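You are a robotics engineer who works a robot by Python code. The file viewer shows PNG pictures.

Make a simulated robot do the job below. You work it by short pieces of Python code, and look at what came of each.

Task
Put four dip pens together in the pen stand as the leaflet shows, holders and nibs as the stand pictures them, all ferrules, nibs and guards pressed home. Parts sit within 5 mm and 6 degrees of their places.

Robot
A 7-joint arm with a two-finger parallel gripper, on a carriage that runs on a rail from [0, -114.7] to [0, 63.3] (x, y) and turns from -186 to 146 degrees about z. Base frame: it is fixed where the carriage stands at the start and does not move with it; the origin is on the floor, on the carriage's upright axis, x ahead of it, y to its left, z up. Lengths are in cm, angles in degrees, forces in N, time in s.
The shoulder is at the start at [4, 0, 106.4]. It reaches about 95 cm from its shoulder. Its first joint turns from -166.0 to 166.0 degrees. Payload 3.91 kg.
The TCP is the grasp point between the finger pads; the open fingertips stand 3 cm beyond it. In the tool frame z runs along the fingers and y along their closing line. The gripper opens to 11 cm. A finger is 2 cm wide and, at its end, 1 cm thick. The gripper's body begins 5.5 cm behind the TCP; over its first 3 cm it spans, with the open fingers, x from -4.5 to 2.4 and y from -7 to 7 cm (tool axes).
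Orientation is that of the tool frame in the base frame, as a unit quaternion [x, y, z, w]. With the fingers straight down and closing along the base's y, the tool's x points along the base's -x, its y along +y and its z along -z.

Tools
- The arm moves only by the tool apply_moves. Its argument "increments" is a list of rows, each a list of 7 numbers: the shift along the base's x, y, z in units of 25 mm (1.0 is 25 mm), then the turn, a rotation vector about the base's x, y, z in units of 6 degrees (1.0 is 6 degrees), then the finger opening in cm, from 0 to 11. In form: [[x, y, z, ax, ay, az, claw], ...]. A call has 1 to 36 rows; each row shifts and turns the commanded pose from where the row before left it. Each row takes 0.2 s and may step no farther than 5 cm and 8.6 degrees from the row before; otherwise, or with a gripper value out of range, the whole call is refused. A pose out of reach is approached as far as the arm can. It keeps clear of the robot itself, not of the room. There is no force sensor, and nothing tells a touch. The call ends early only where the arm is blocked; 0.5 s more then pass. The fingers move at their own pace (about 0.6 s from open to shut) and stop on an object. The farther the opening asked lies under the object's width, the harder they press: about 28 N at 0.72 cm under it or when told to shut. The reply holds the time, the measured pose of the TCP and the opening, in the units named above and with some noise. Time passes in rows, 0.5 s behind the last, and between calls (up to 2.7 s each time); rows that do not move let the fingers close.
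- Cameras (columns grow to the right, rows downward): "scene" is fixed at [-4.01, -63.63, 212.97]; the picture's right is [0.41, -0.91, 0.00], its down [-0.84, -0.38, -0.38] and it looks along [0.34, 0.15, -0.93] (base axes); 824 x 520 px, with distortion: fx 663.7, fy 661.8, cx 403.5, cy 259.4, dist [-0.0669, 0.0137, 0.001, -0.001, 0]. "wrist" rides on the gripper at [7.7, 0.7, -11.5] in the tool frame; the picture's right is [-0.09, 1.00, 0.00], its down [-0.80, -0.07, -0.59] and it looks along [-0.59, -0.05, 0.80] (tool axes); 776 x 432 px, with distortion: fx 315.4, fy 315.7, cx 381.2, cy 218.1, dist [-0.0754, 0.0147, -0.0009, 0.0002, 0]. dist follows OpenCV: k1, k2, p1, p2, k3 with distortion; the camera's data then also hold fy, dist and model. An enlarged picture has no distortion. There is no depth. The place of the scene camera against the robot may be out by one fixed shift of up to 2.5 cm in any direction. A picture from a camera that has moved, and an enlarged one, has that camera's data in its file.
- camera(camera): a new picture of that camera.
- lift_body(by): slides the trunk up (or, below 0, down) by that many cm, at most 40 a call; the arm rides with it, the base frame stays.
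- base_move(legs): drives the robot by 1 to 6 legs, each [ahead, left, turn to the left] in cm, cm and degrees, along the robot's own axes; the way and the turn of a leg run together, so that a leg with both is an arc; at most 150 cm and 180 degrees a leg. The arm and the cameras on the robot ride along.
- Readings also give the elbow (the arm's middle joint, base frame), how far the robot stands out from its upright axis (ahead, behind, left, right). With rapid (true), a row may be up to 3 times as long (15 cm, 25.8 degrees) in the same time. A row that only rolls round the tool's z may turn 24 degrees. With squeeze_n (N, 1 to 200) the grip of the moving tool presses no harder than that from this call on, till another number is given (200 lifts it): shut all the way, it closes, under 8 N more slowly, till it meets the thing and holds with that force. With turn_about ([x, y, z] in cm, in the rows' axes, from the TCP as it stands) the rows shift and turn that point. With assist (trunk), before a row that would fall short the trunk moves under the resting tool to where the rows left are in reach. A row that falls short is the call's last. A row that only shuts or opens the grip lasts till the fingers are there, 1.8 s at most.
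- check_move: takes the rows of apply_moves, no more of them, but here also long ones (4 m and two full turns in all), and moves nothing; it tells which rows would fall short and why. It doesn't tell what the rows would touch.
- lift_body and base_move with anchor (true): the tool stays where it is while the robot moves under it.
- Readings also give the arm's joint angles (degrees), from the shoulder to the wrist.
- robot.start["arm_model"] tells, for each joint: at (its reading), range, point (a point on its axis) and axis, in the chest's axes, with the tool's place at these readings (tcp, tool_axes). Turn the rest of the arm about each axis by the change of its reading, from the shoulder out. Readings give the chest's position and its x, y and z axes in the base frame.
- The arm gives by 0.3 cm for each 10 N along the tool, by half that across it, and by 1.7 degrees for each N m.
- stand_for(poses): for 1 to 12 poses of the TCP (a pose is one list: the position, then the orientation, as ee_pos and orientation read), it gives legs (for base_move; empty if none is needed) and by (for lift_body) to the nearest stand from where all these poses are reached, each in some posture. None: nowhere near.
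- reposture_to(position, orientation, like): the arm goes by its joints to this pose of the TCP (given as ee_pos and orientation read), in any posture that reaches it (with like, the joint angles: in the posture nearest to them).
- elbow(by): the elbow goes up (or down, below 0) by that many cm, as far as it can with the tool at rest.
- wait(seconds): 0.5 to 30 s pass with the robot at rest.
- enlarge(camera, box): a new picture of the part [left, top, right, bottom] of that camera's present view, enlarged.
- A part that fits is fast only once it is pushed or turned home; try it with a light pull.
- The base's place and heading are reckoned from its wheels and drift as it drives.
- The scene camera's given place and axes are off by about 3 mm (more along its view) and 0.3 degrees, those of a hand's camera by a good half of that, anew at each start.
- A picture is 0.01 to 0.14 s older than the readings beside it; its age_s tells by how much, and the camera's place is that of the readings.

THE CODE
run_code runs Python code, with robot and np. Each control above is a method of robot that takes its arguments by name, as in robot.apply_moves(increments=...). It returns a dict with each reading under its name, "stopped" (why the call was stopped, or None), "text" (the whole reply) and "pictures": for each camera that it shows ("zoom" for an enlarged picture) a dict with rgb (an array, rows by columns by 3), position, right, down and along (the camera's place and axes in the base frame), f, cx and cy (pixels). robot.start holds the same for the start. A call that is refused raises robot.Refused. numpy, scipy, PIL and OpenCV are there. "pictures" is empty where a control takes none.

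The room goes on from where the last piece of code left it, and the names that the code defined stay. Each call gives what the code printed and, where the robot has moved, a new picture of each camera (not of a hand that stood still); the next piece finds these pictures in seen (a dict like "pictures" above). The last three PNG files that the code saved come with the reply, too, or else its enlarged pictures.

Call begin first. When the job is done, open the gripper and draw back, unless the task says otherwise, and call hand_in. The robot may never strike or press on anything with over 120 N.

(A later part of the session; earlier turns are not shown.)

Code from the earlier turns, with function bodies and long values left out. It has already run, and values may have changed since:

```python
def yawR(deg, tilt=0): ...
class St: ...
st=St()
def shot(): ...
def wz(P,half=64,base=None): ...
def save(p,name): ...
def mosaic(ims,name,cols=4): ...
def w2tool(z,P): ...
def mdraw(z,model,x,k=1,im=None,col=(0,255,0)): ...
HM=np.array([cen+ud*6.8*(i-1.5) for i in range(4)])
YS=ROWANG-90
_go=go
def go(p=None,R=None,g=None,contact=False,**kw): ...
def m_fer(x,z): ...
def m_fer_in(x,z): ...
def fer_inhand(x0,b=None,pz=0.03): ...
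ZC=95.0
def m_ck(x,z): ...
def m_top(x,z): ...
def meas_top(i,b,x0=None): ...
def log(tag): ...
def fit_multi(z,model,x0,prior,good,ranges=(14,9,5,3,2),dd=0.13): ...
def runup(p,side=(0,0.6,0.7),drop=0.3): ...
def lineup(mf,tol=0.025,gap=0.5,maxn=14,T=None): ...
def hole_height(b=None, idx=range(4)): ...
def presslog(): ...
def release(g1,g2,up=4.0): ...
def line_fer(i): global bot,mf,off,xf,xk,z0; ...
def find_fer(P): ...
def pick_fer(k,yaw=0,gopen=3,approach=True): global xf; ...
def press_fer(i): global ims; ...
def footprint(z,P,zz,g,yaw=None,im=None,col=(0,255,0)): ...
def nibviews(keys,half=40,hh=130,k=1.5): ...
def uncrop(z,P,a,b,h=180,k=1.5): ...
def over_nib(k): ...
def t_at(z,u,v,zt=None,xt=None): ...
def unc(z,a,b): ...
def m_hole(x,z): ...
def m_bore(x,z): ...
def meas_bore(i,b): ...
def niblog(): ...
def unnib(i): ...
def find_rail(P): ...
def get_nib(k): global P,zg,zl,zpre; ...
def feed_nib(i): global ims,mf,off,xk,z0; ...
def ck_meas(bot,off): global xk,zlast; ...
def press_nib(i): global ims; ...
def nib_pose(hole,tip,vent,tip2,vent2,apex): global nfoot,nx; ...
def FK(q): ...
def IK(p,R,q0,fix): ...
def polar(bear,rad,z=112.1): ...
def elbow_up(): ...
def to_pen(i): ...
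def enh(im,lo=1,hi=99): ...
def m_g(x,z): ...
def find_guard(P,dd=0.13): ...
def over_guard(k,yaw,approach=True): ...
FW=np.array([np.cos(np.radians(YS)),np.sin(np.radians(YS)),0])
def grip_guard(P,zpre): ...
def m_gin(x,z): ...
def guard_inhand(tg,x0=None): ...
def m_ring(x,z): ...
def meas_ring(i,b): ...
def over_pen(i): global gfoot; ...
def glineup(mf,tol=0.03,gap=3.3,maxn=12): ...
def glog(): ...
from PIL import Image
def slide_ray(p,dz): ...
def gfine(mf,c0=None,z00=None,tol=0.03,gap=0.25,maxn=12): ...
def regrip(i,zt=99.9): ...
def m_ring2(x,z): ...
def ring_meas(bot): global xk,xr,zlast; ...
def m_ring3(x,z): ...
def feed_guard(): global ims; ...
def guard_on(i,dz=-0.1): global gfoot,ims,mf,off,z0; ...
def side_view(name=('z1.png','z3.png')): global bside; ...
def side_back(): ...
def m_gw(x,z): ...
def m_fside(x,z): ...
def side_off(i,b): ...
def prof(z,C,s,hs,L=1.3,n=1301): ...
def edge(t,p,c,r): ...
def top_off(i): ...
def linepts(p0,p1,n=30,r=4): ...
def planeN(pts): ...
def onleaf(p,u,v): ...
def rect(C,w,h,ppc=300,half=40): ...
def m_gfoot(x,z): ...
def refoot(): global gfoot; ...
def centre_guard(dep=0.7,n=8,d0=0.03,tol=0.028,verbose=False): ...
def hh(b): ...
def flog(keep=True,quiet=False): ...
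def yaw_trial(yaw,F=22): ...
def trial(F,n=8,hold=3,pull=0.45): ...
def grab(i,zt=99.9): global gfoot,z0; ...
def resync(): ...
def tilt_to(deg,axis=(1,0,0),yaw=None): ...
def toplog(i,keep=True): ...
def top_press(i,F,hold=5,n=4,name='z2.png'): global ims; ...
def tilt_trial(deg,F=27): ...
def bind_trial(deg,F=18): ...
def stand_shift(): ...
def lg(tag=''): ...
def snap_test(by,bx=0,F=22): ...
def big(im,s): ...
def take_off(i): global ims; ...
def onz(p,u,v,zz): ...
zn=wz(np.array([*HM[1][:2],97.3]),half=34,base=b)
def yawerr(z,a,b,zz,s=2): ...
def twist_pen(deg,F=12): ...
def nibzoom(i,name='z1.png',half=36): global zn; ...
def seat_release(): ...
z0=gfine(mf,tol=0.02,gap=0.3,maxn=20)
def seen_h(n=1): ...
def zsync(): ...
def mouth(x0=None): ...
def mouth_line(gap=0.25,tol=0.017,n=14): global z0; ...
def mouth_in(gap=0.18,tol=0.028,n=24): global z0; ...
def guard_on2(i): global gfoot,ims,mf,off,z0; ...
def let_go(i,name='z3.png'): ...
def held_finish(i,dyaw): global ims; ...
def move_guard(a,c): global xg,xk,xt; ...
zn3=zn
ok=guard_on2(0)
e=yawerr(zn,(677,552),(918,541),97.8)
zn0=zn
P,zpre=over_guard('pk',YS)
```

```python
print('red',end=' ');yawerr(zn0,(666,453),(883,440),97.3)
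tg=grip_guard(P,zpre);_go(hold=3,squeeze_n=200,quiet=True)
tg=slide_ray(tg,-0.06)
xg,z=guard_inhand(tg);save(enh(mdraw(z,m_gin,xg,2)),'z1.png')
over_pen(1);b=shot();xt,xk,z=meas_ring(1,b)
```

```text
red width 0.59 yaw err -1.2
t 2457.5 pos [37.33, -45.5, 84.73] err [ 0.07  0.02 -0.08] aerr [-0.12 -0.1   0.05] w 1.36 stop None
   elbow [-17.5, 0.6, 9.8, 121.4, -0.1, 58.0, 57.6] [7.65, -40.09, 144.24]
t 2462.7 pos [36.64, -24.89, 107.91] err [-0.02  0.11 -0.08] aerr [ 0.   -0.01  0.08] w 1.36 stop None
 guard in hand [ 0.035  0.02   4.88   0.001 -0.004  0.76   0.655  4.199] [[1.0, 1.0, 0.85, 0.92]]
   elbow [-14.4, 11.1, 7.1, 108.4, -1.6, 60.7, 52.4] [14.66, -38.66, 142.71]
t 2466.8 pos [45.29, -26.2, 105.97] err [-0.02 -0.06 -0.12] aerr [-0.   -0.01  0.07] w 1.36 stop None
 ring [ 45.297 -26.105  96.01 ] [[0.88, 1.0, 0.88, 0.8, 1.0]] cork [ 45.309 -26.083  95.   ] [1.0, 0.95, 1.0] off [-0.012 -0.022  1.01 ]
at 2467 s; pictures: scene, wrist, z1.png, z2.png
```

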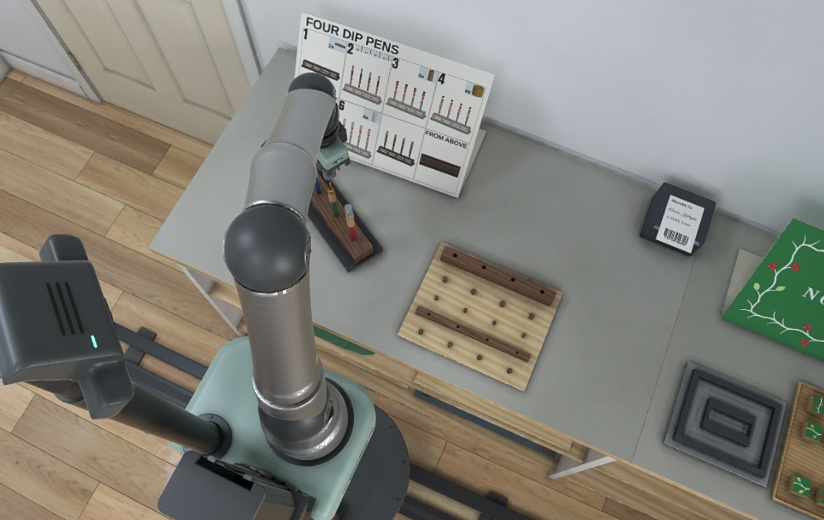

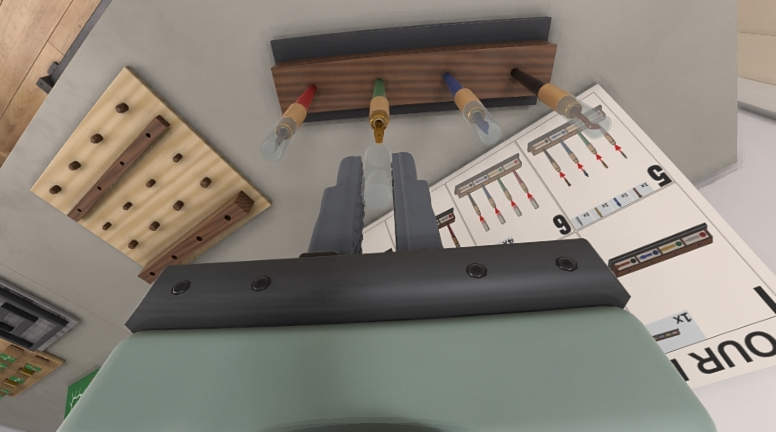

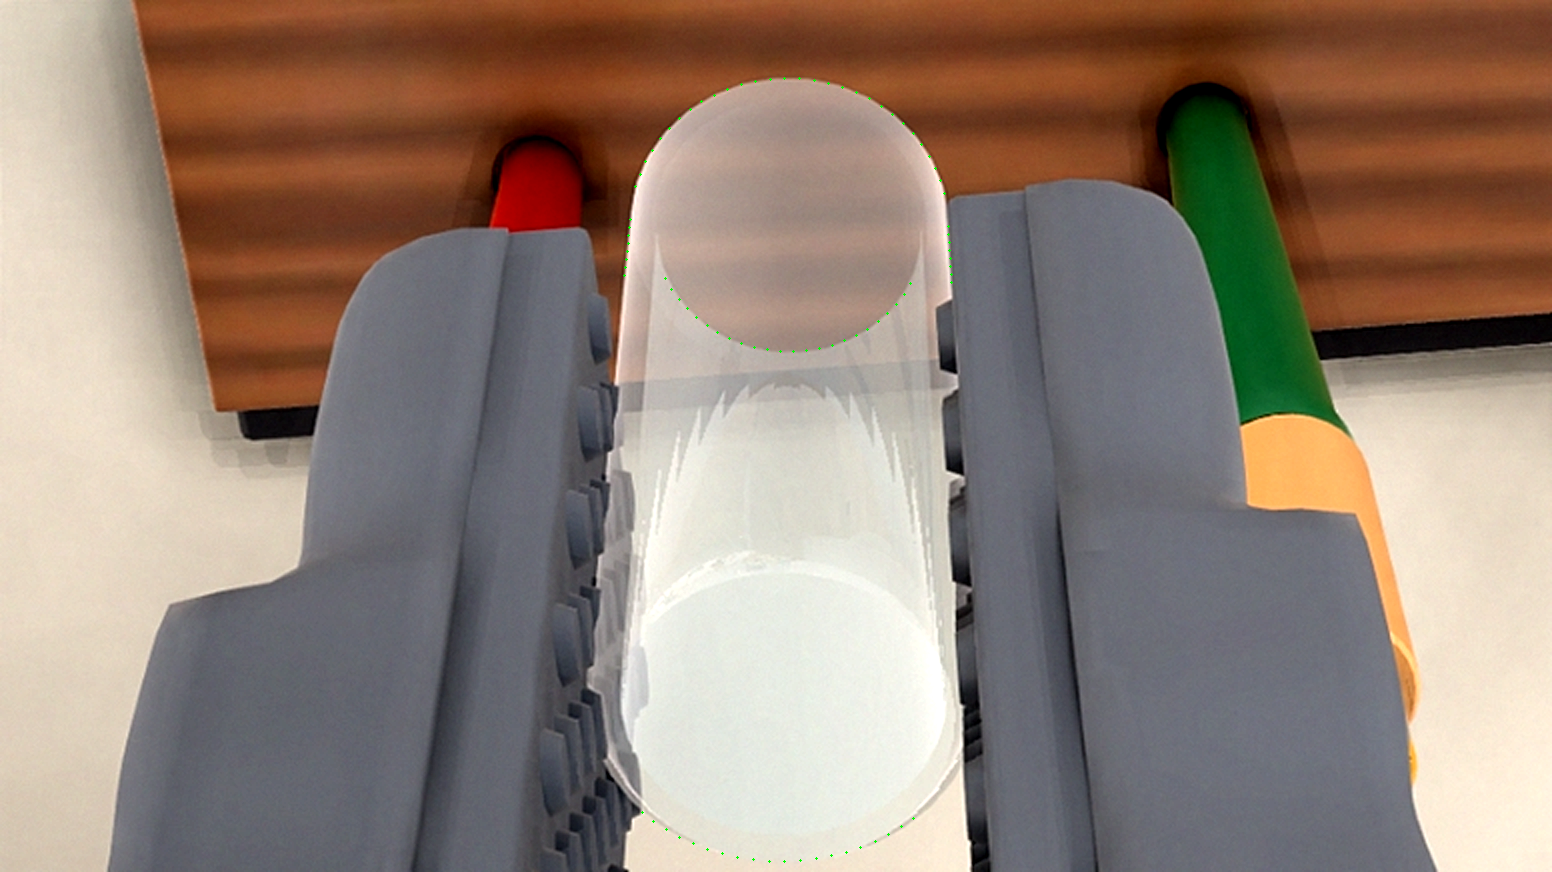

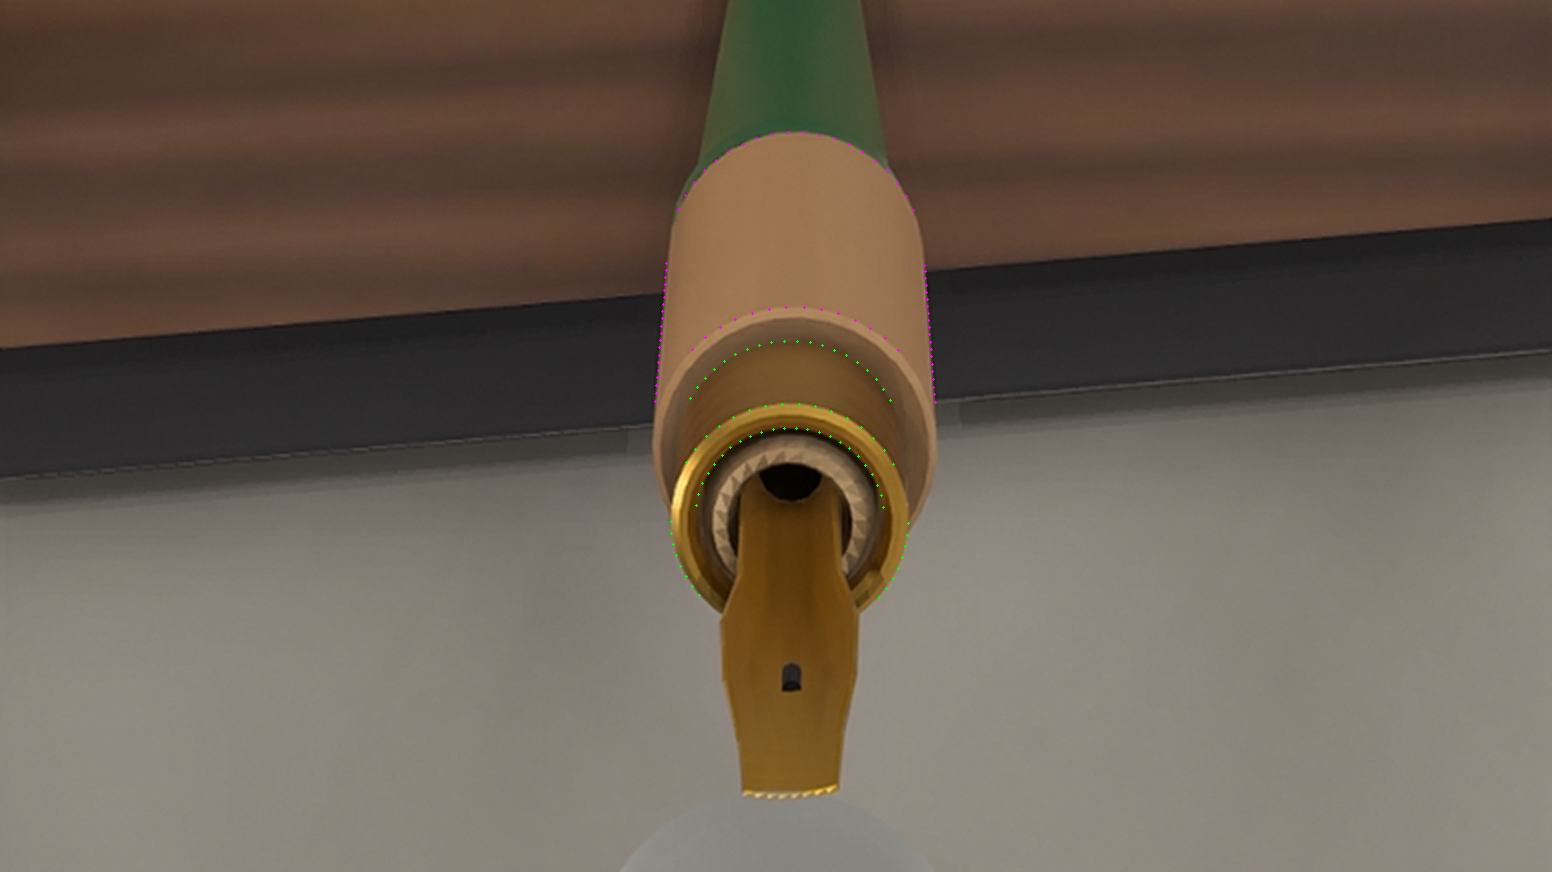

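```python
ok=guard_on2(1);print(ok)
if ok:
    zsync();_go([st.p[0],st.p[1],z0-0.4],step=0.1,hold=1,quiet=True);r=lg()
    if r['lag']<0.13:
        ims=[];resync();held=trial(22,n=4);print(held);mosaic(ims,'z2.png',2);nibzoom(1,'z3.png',42)
    else:
        _go(st.p+[0,0,0.8],step=0.15,hold=1)
```

```text
try 0 [-0.039  0.017 -3.336]
2.0 [-0.044 -0.025 -1.972]
1.0 [-0.047 -0.046 -0.95 ]
0.45 [-0.049 -0.064 -0.455]
   h 101.37 lag 0.03 gap 0.40 ex 0.003 ey -0.082 q 2.9
   h 101.16 lag 0.01 gap 0.19 ex 0.016 ey -0.025 q 3.0
   h 101.22 lag 0.07 gap 0.25 ex -0.049 ey 0.030 q 3.0
   h 101.13 lag -0.02 gap 0.16 ex -0.014 ey 0.000 q 3.0
   h 100.73 lag -0.02 gap -0.24 ex -0.022 ey 0.007 q 3.0
True
 cmd 0.400 dep 0.483 lag -0.083 app 0.514 a-d 0.031 y 0.027 q 2.2
lag 0.05 before x 0.086 y -0.027 q 1.7 | pulled dep 0.50 app 1.01 q 3.0 HELD
True
at 2487 s; pictures: scene, wrist, z2.png, z3.png
```

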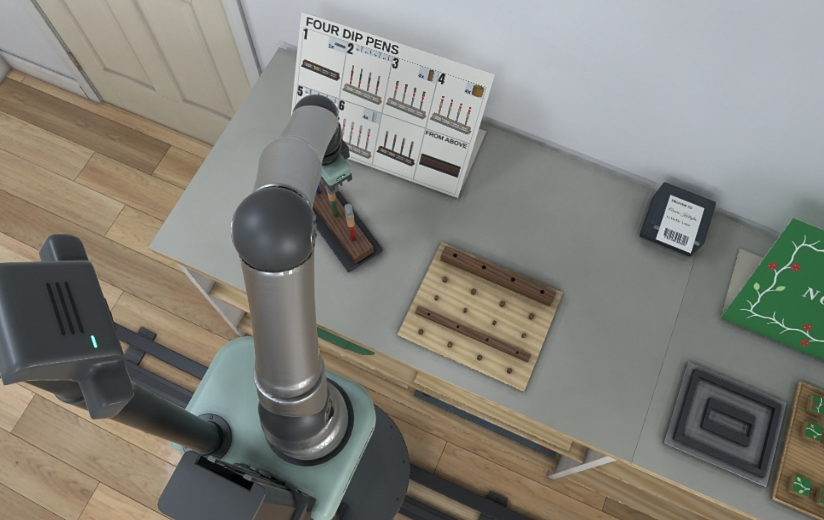

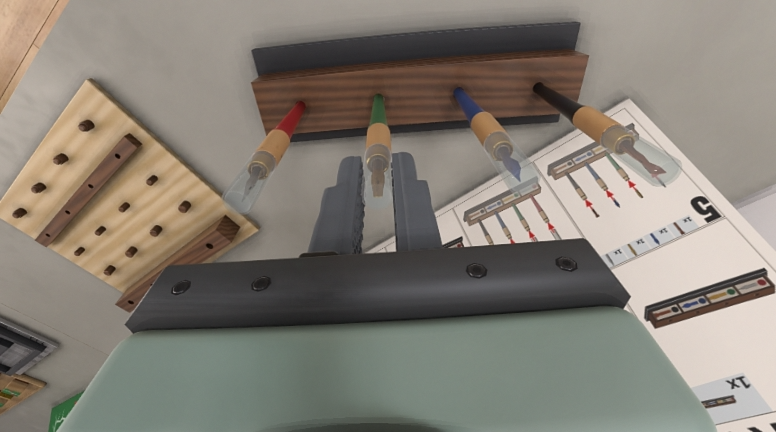

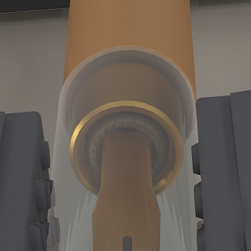

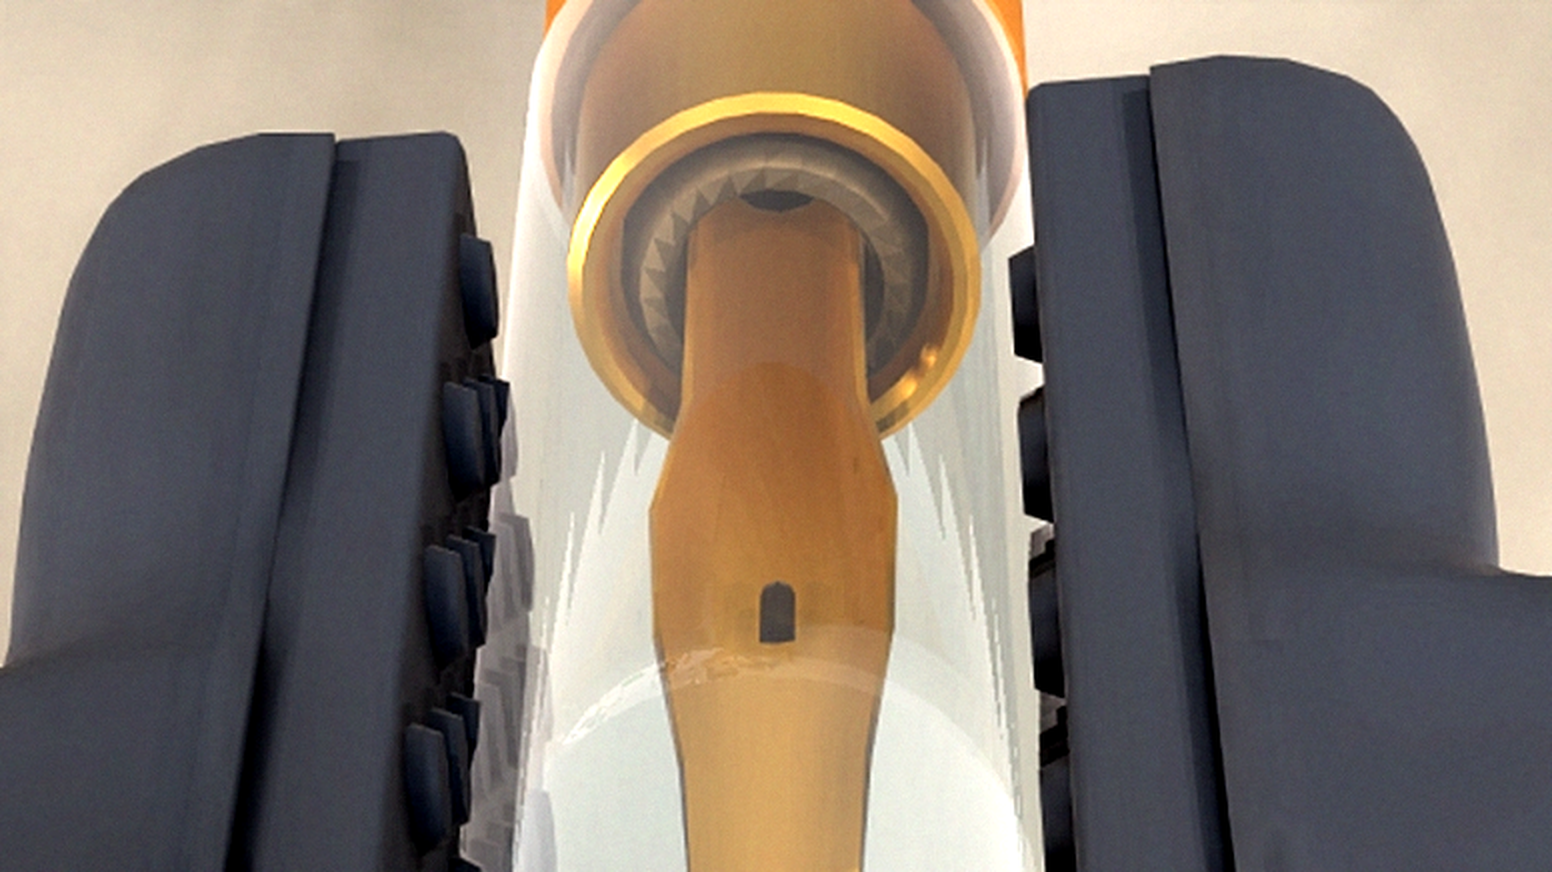

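```python
print('green',end=' ');e=yawerr(zn,(650,512),(898,497),97.7)
held_finish(1,float(np.clip(-e,-3,3)));zn1=zn
Image.fromarray(big(enh(zn1['rgb']),2)).save('z2.png')
print('stand shift',stand_shift())
for k in range(4): go(hold=1,quiet=True)
side_view()
```

```text
green width 0.68 yaw err -1.0
hand up by 0.76, ring depth in guard 1.01 y -0.001 [[1.0, 1.0, 1.0]]
cmd 1.08  seen depth 1.03 lag 0.05 | ring: app.depth 1.01 (diff -0.02) y -0.001 q 3.0
stand shift [-0.01  0.06  0.  ]
t 2508.9 pos [44.1, -39.53, 97.26] err [ 0.1  -0.03 -0.14] aerr [-0.17  0.03  0.18] w 9.02 stop None
at 2509 s; pictures: scene, wrist, z2.png, z1.png, z3.png
```

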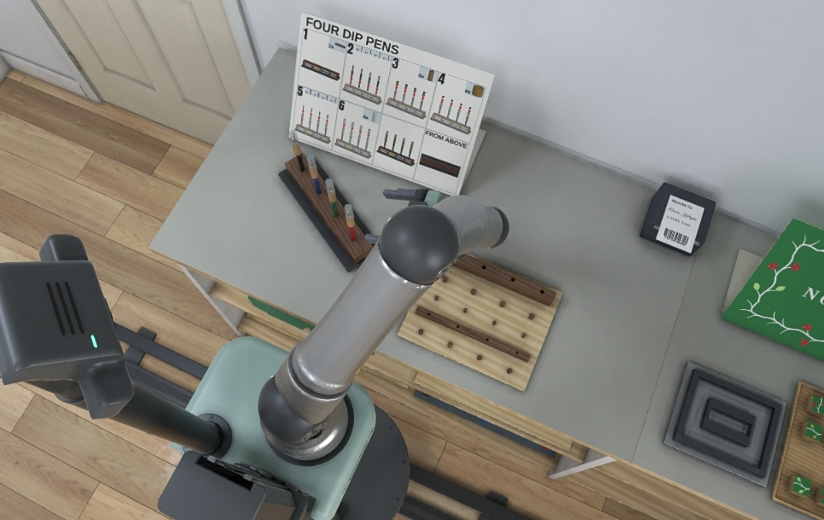

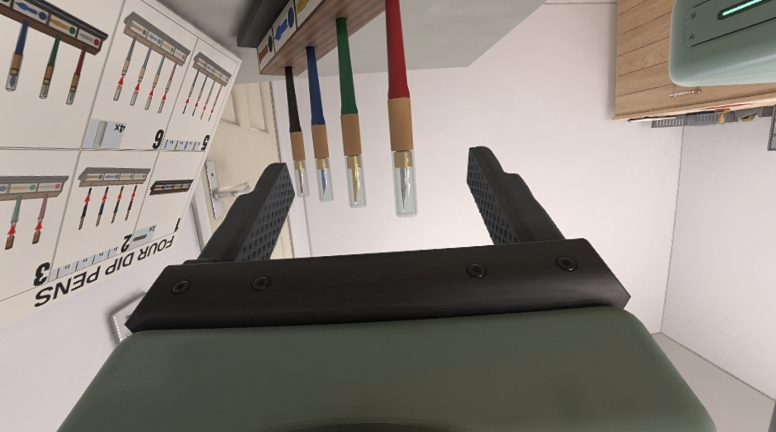

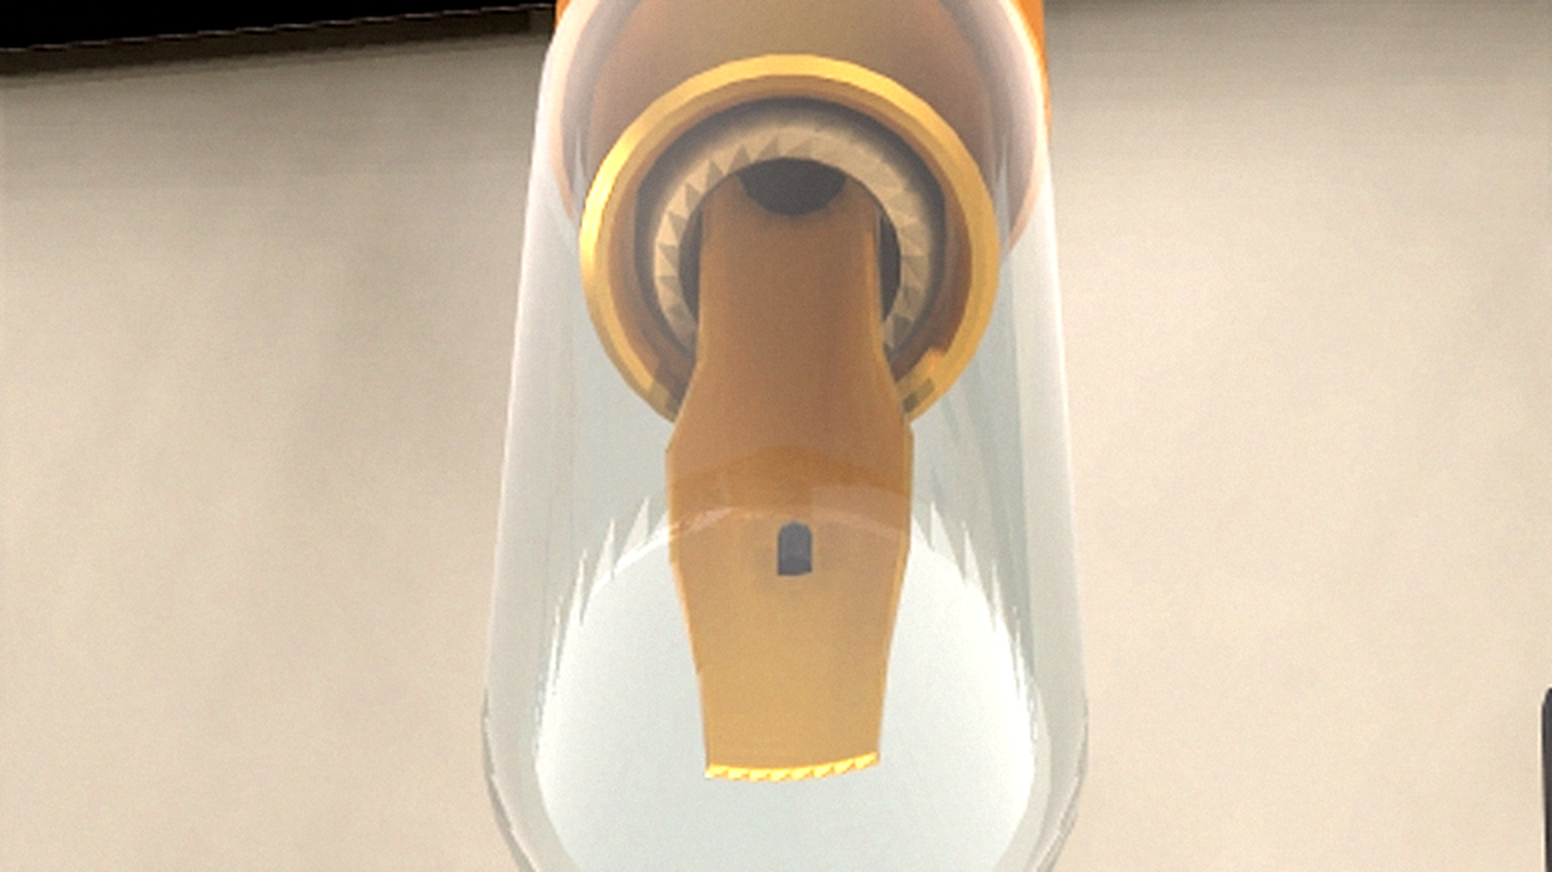

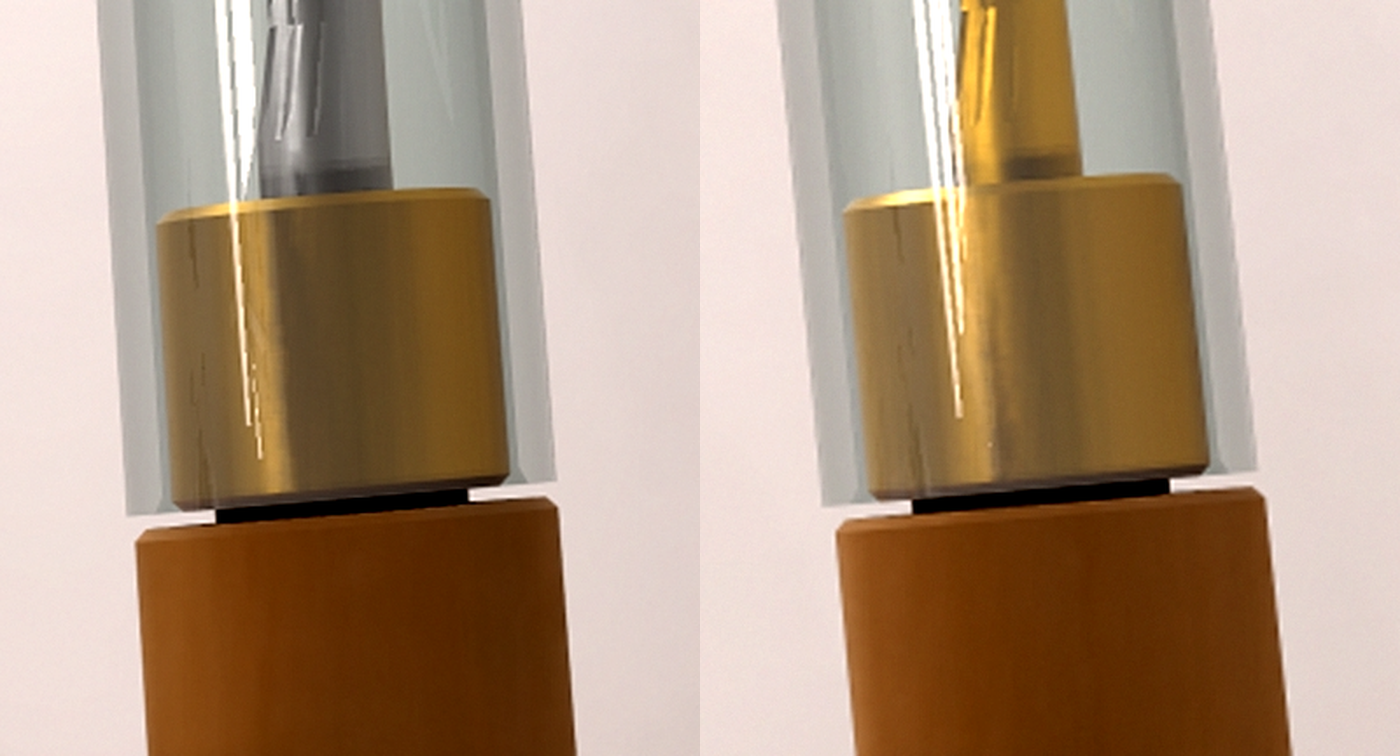

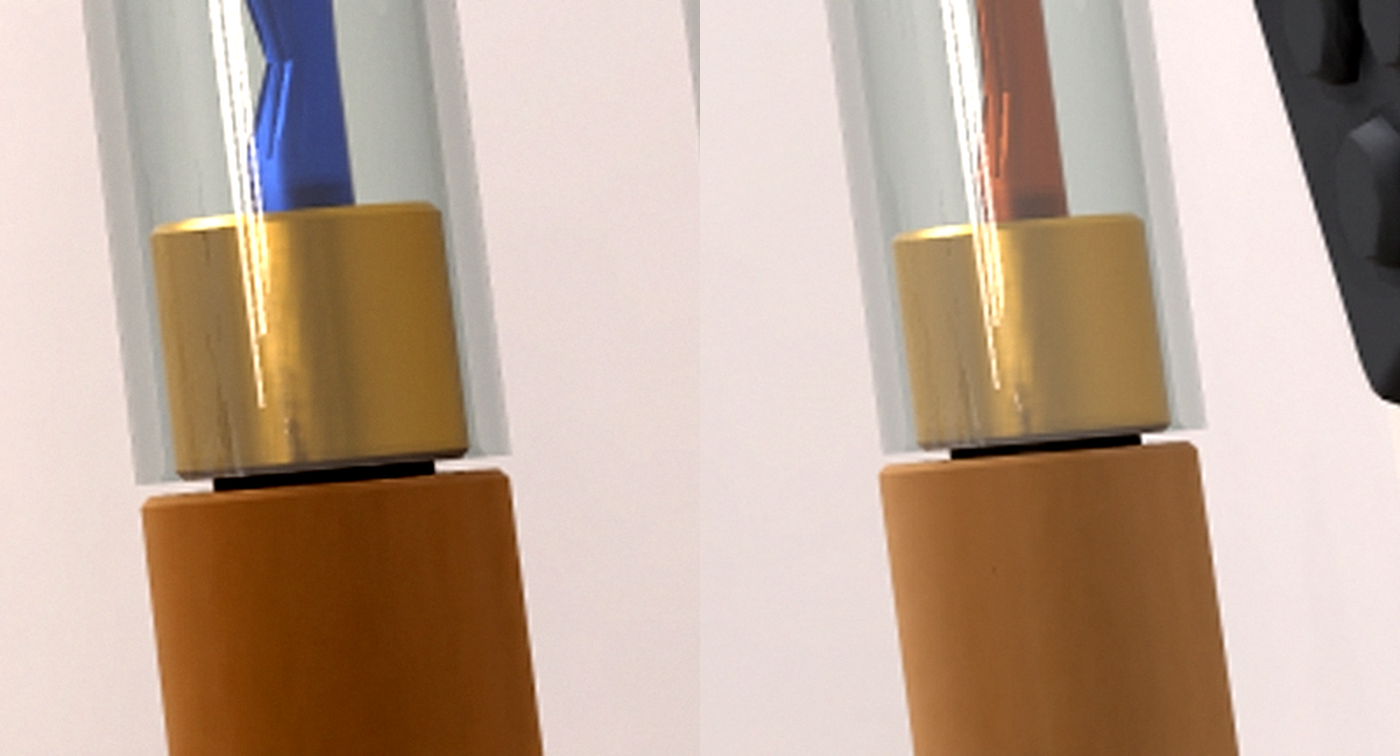

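```python
print('green',end=' ');yawerr(zn1,(706,777),(879,764),98.9)
go([44,-44,98],step=2,quiet=True);go([47,-46,97],step=1.5,hold=3)
b=shot();Image.fromarray(big(np.ascontiguousarray(b['rgb'][::-1,::-1]),2)).save('z1.png')
C=(HM[1]+HM[0])/2+2.0*FW+[0,0,-1.5]
z=wz(C,half=110,base=b);Image.fromarray(big(np.ascontiguousarray(enh(z['rgb'])[::-1,::-1]),2)).save('z2.png')
```

```text
green width 0.44 yaw err -0.4
t 2511.2 pos [47.03, -45.97, 96.95] err [ 0.03  0.03 -0.05] aerr [-0.15  0.07  0.38] w 9.02 stop None
at 2511 s; pictures: scene, wrist, z1.png, z2.png
```

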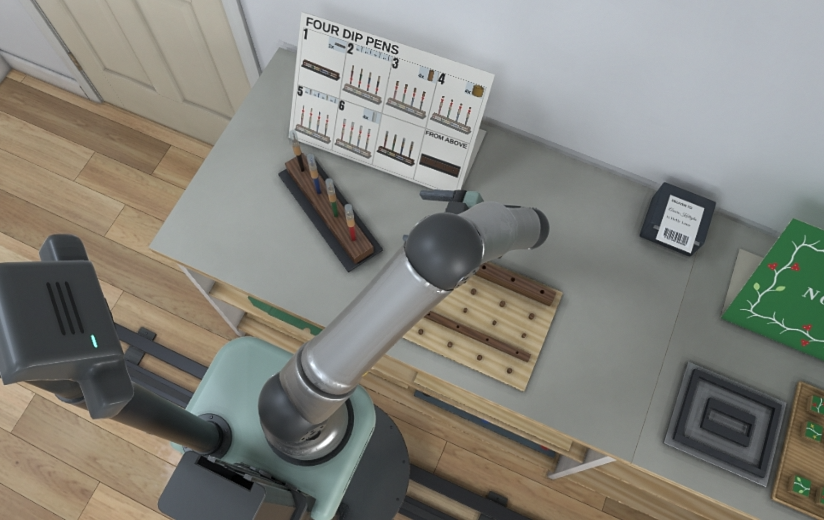

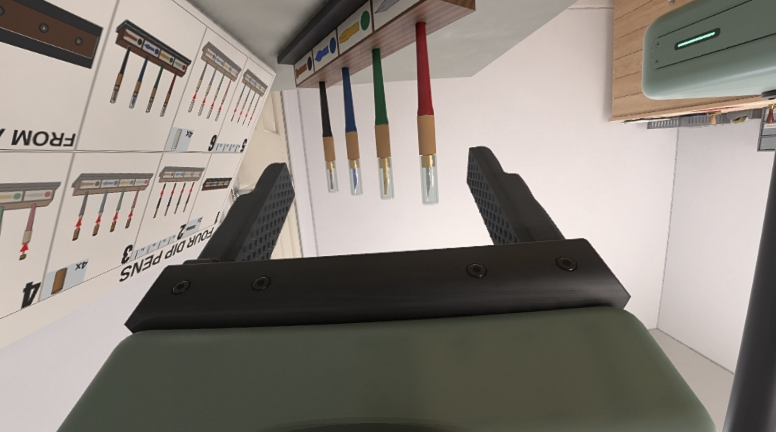

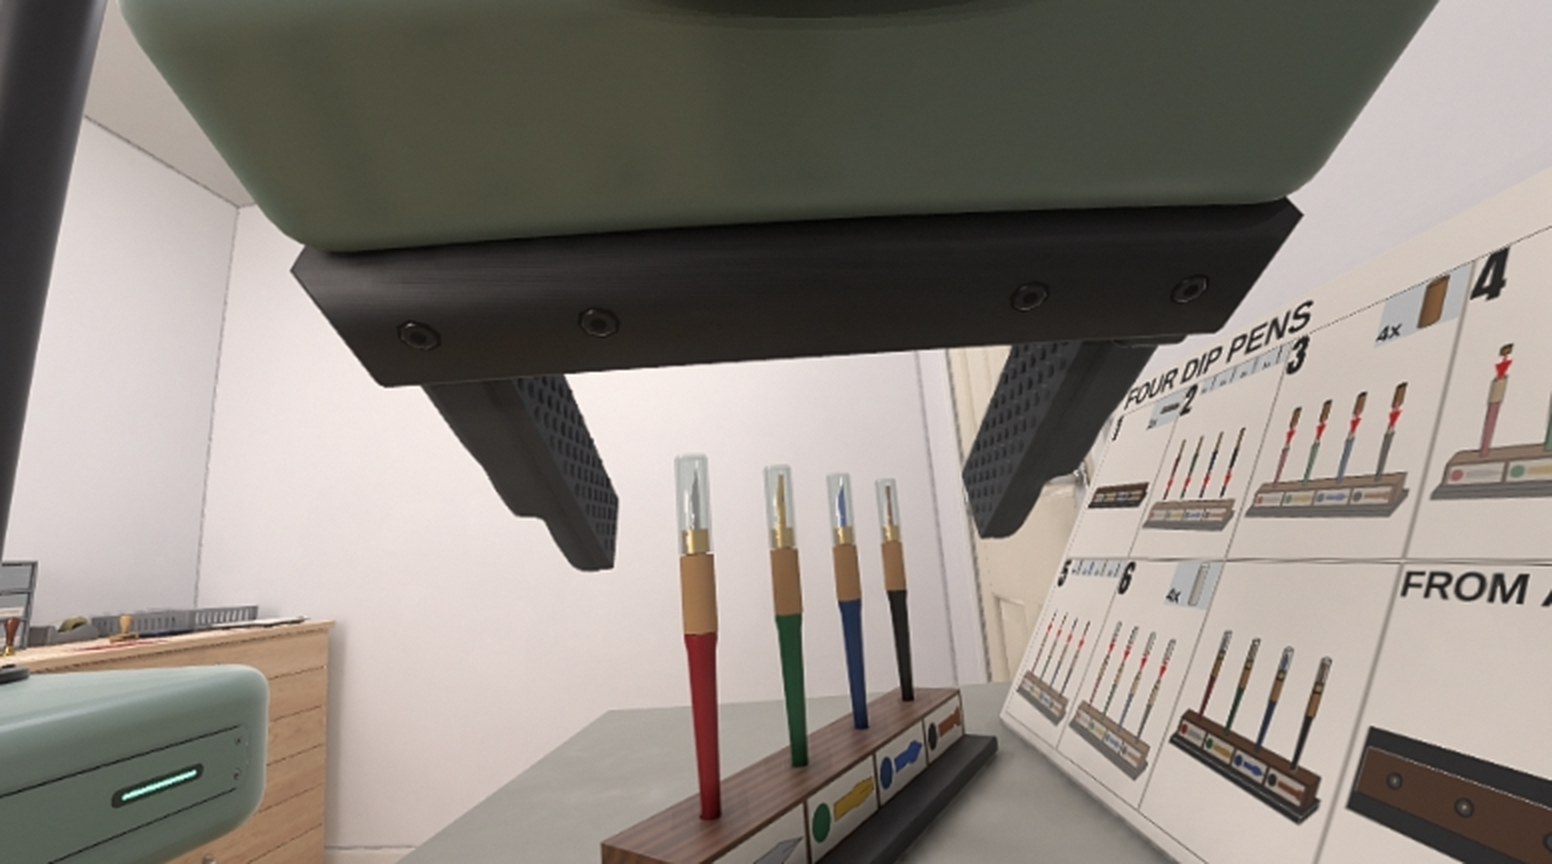

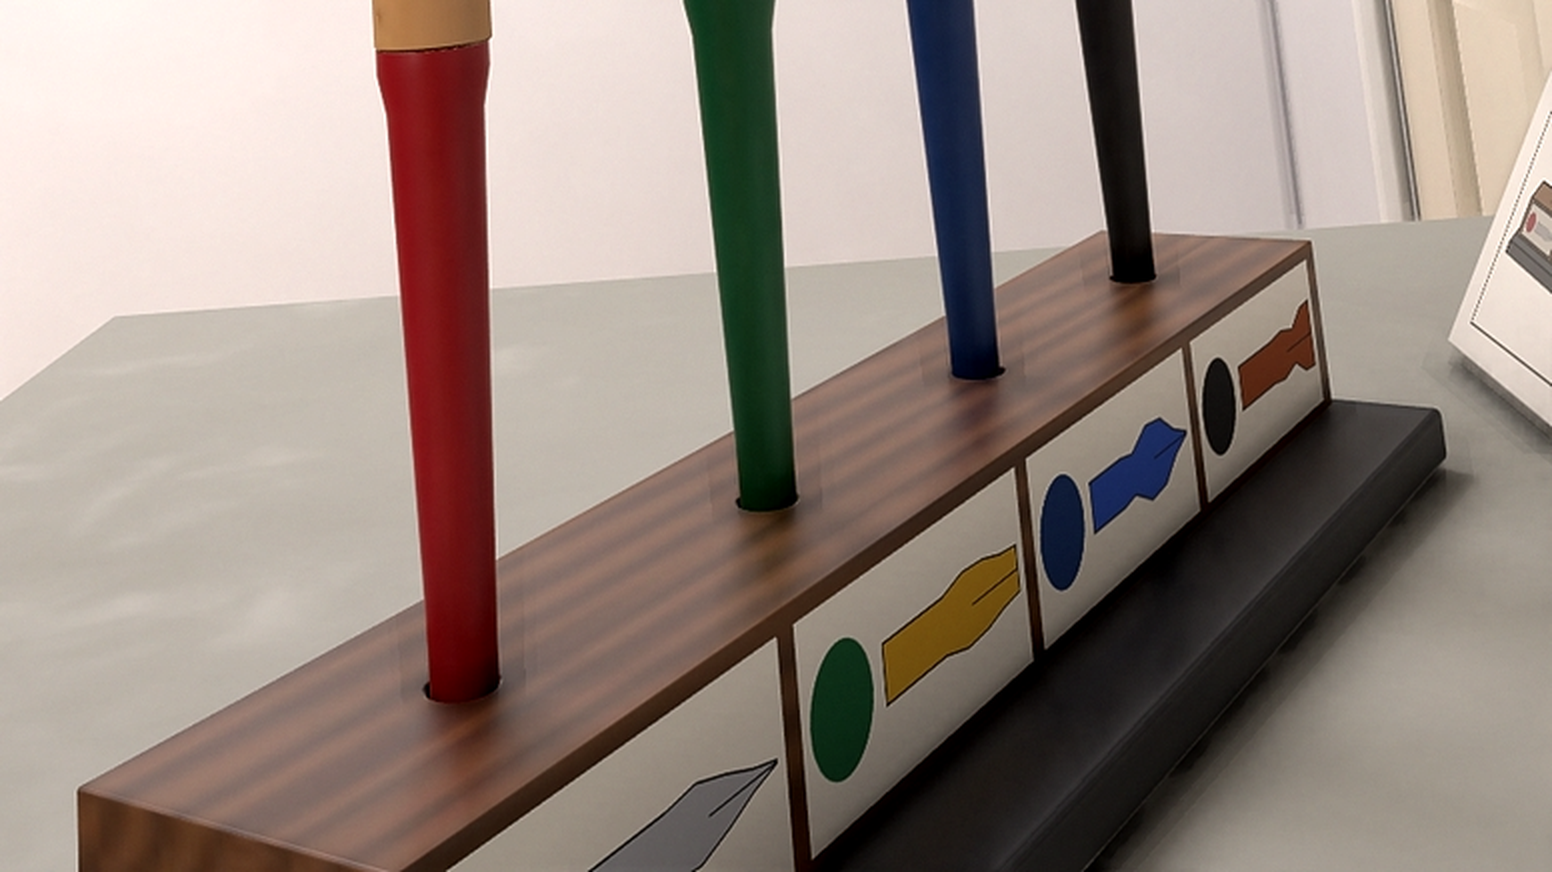

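```python
go([45,-45,108],step=2.5,quiet=True);go(R=yawR(95),quiet=True);go(R=yawR(YS),g=6,quiet=True)
for i in range(4):
    go([HM[i][0],HM[i][1],106.5],hold=3,quiet=True)
    b=shot();z=wz(np.array([*HM[i][:2],95.3]),half=56,base=b)
    xc,qc=fit_multi(z,m_ck,[HM[i][0],HM[i][1],ZC],np.array([1,1,.001]),0.8);s=stand_shift()
    print(i,'cork top off axis (mm)',np.round(10*(xc[:2]-HM[i][:2]-(s[:2] if s is not None else 0)),1),qc)
go([st.p[0],st.p[1],112],quiet=True);go([38,-55,114],yawR(0),g=9,hold=3)
robot.wait(seconds=3)
r=robot.enlarge(camera='scene',box=[230,90,470,290]);Image.fromarray(big(r['pictures']['zoom']['rgb'],1.6)).save('z1.png')
a=Image.fromarray(robot.start['pictures']['scene']['rgb']);c=Image.fromarray(robot.camera(camera='scene')['pictures']['scene']['rgb'])
Image.fromarray(np.hstack([np.array(a),np.array(c)])).save('z2.png')
```

```text
0 cork top off axis (mm) [-0.1  0.1] [1.0, 0.95, 0.21]
1 cork top off axis (mm) [ 0.6 -0.3] [1.0, 0.9, 0.5]
2 cork top off axis (mm) [-0.2  0.1] [1.0, 1.0, 0.36]
3 cork top off axis (mm) [ 0.1 -0.5] [1.0, 0.95, 1.0]
t 2527.7 pos [38.02, -54.93, 113.84] err [ 0.02  0.07 -0.16] aerr [ 0.11 -0.23 -0.23] w 9.01 stop None
at 2531 s; pictures: scene, wrist, z1.png, z2.png
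```

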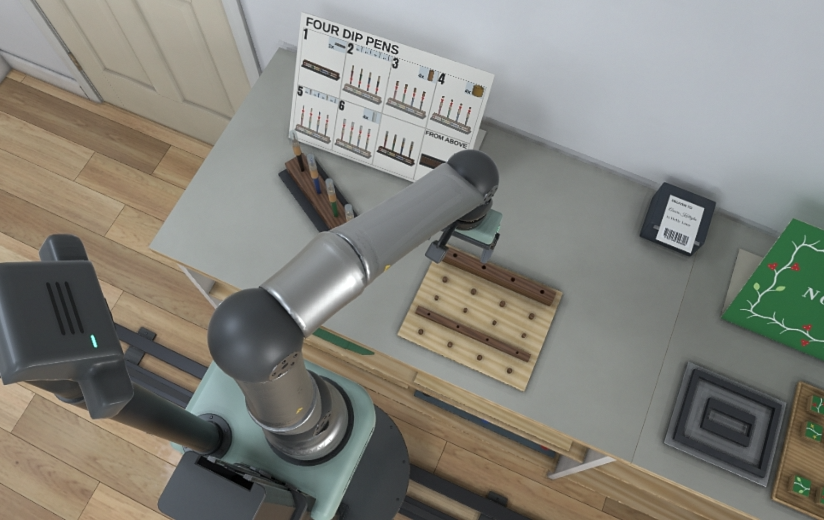

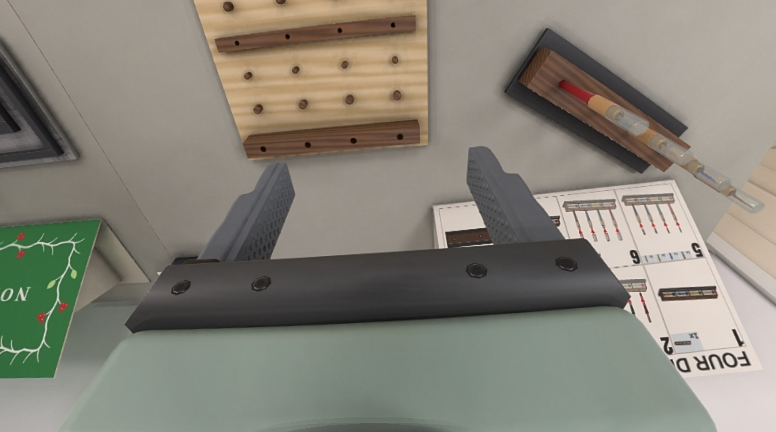

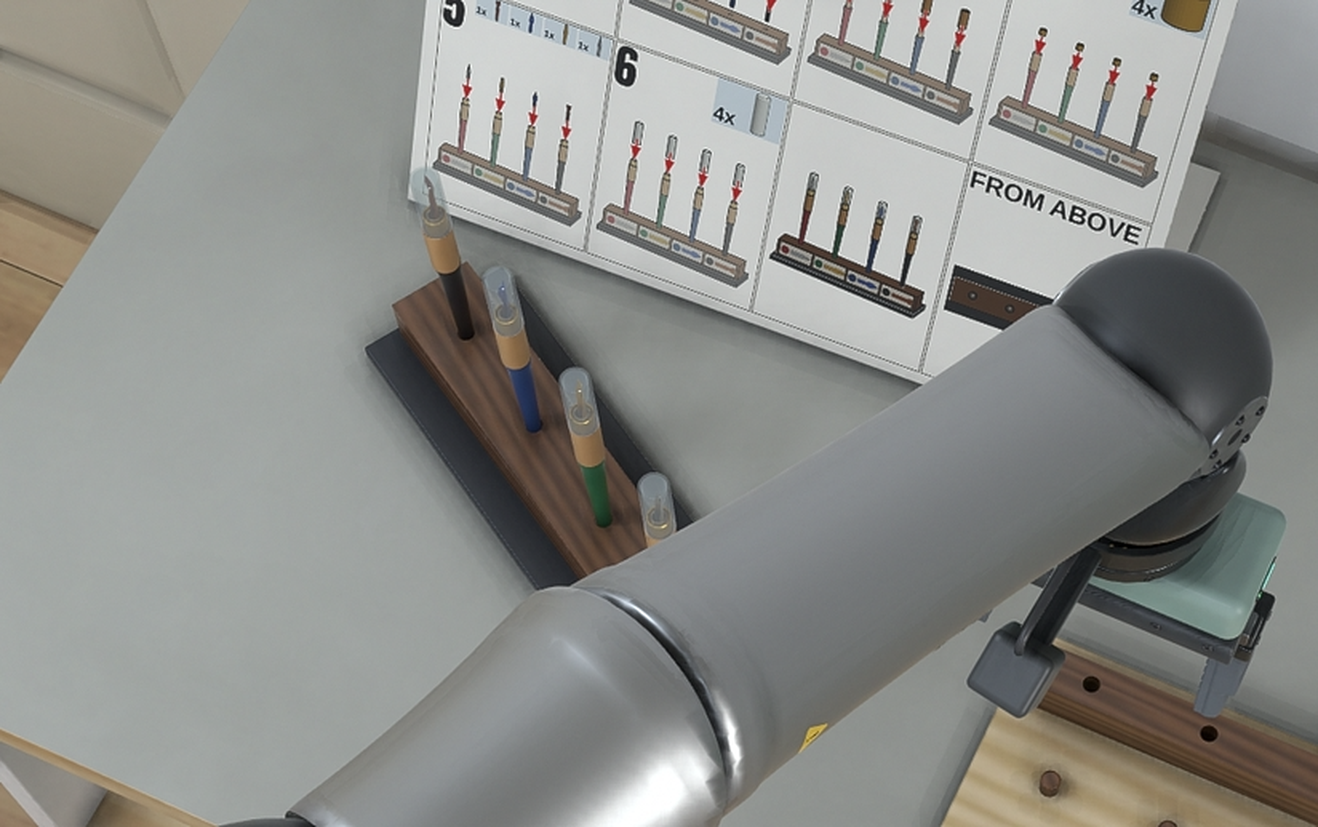

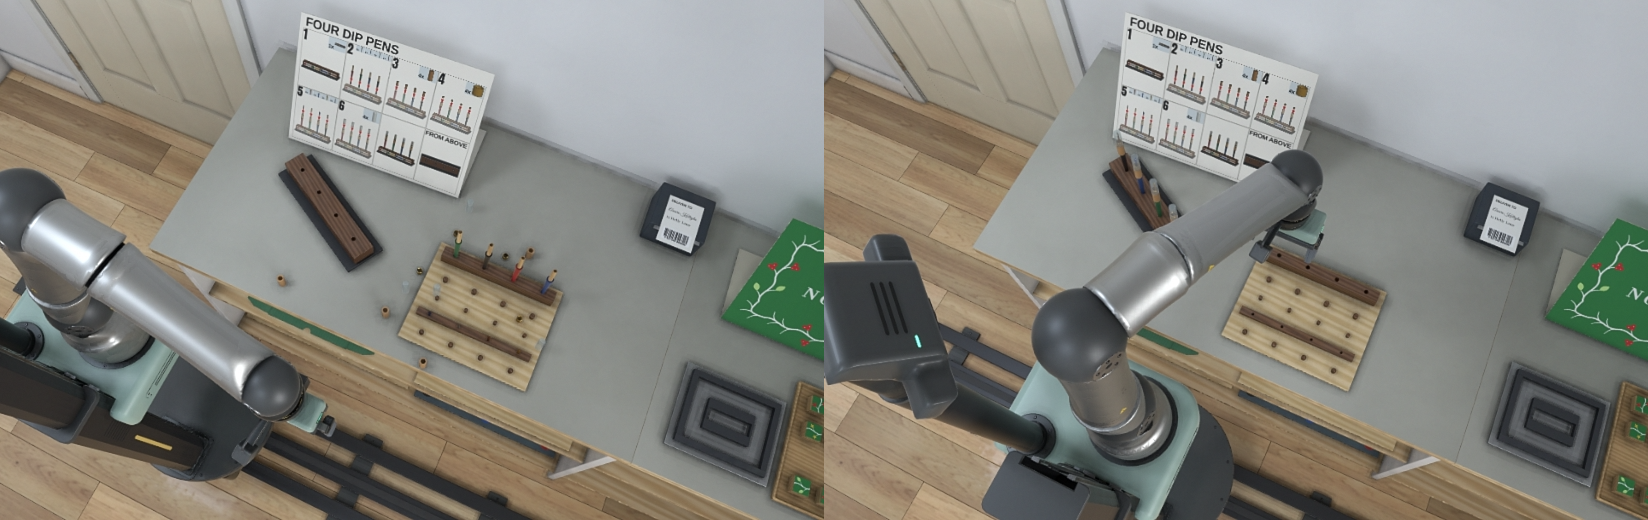

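Request:
hand_in()

```text
Handed in.
```

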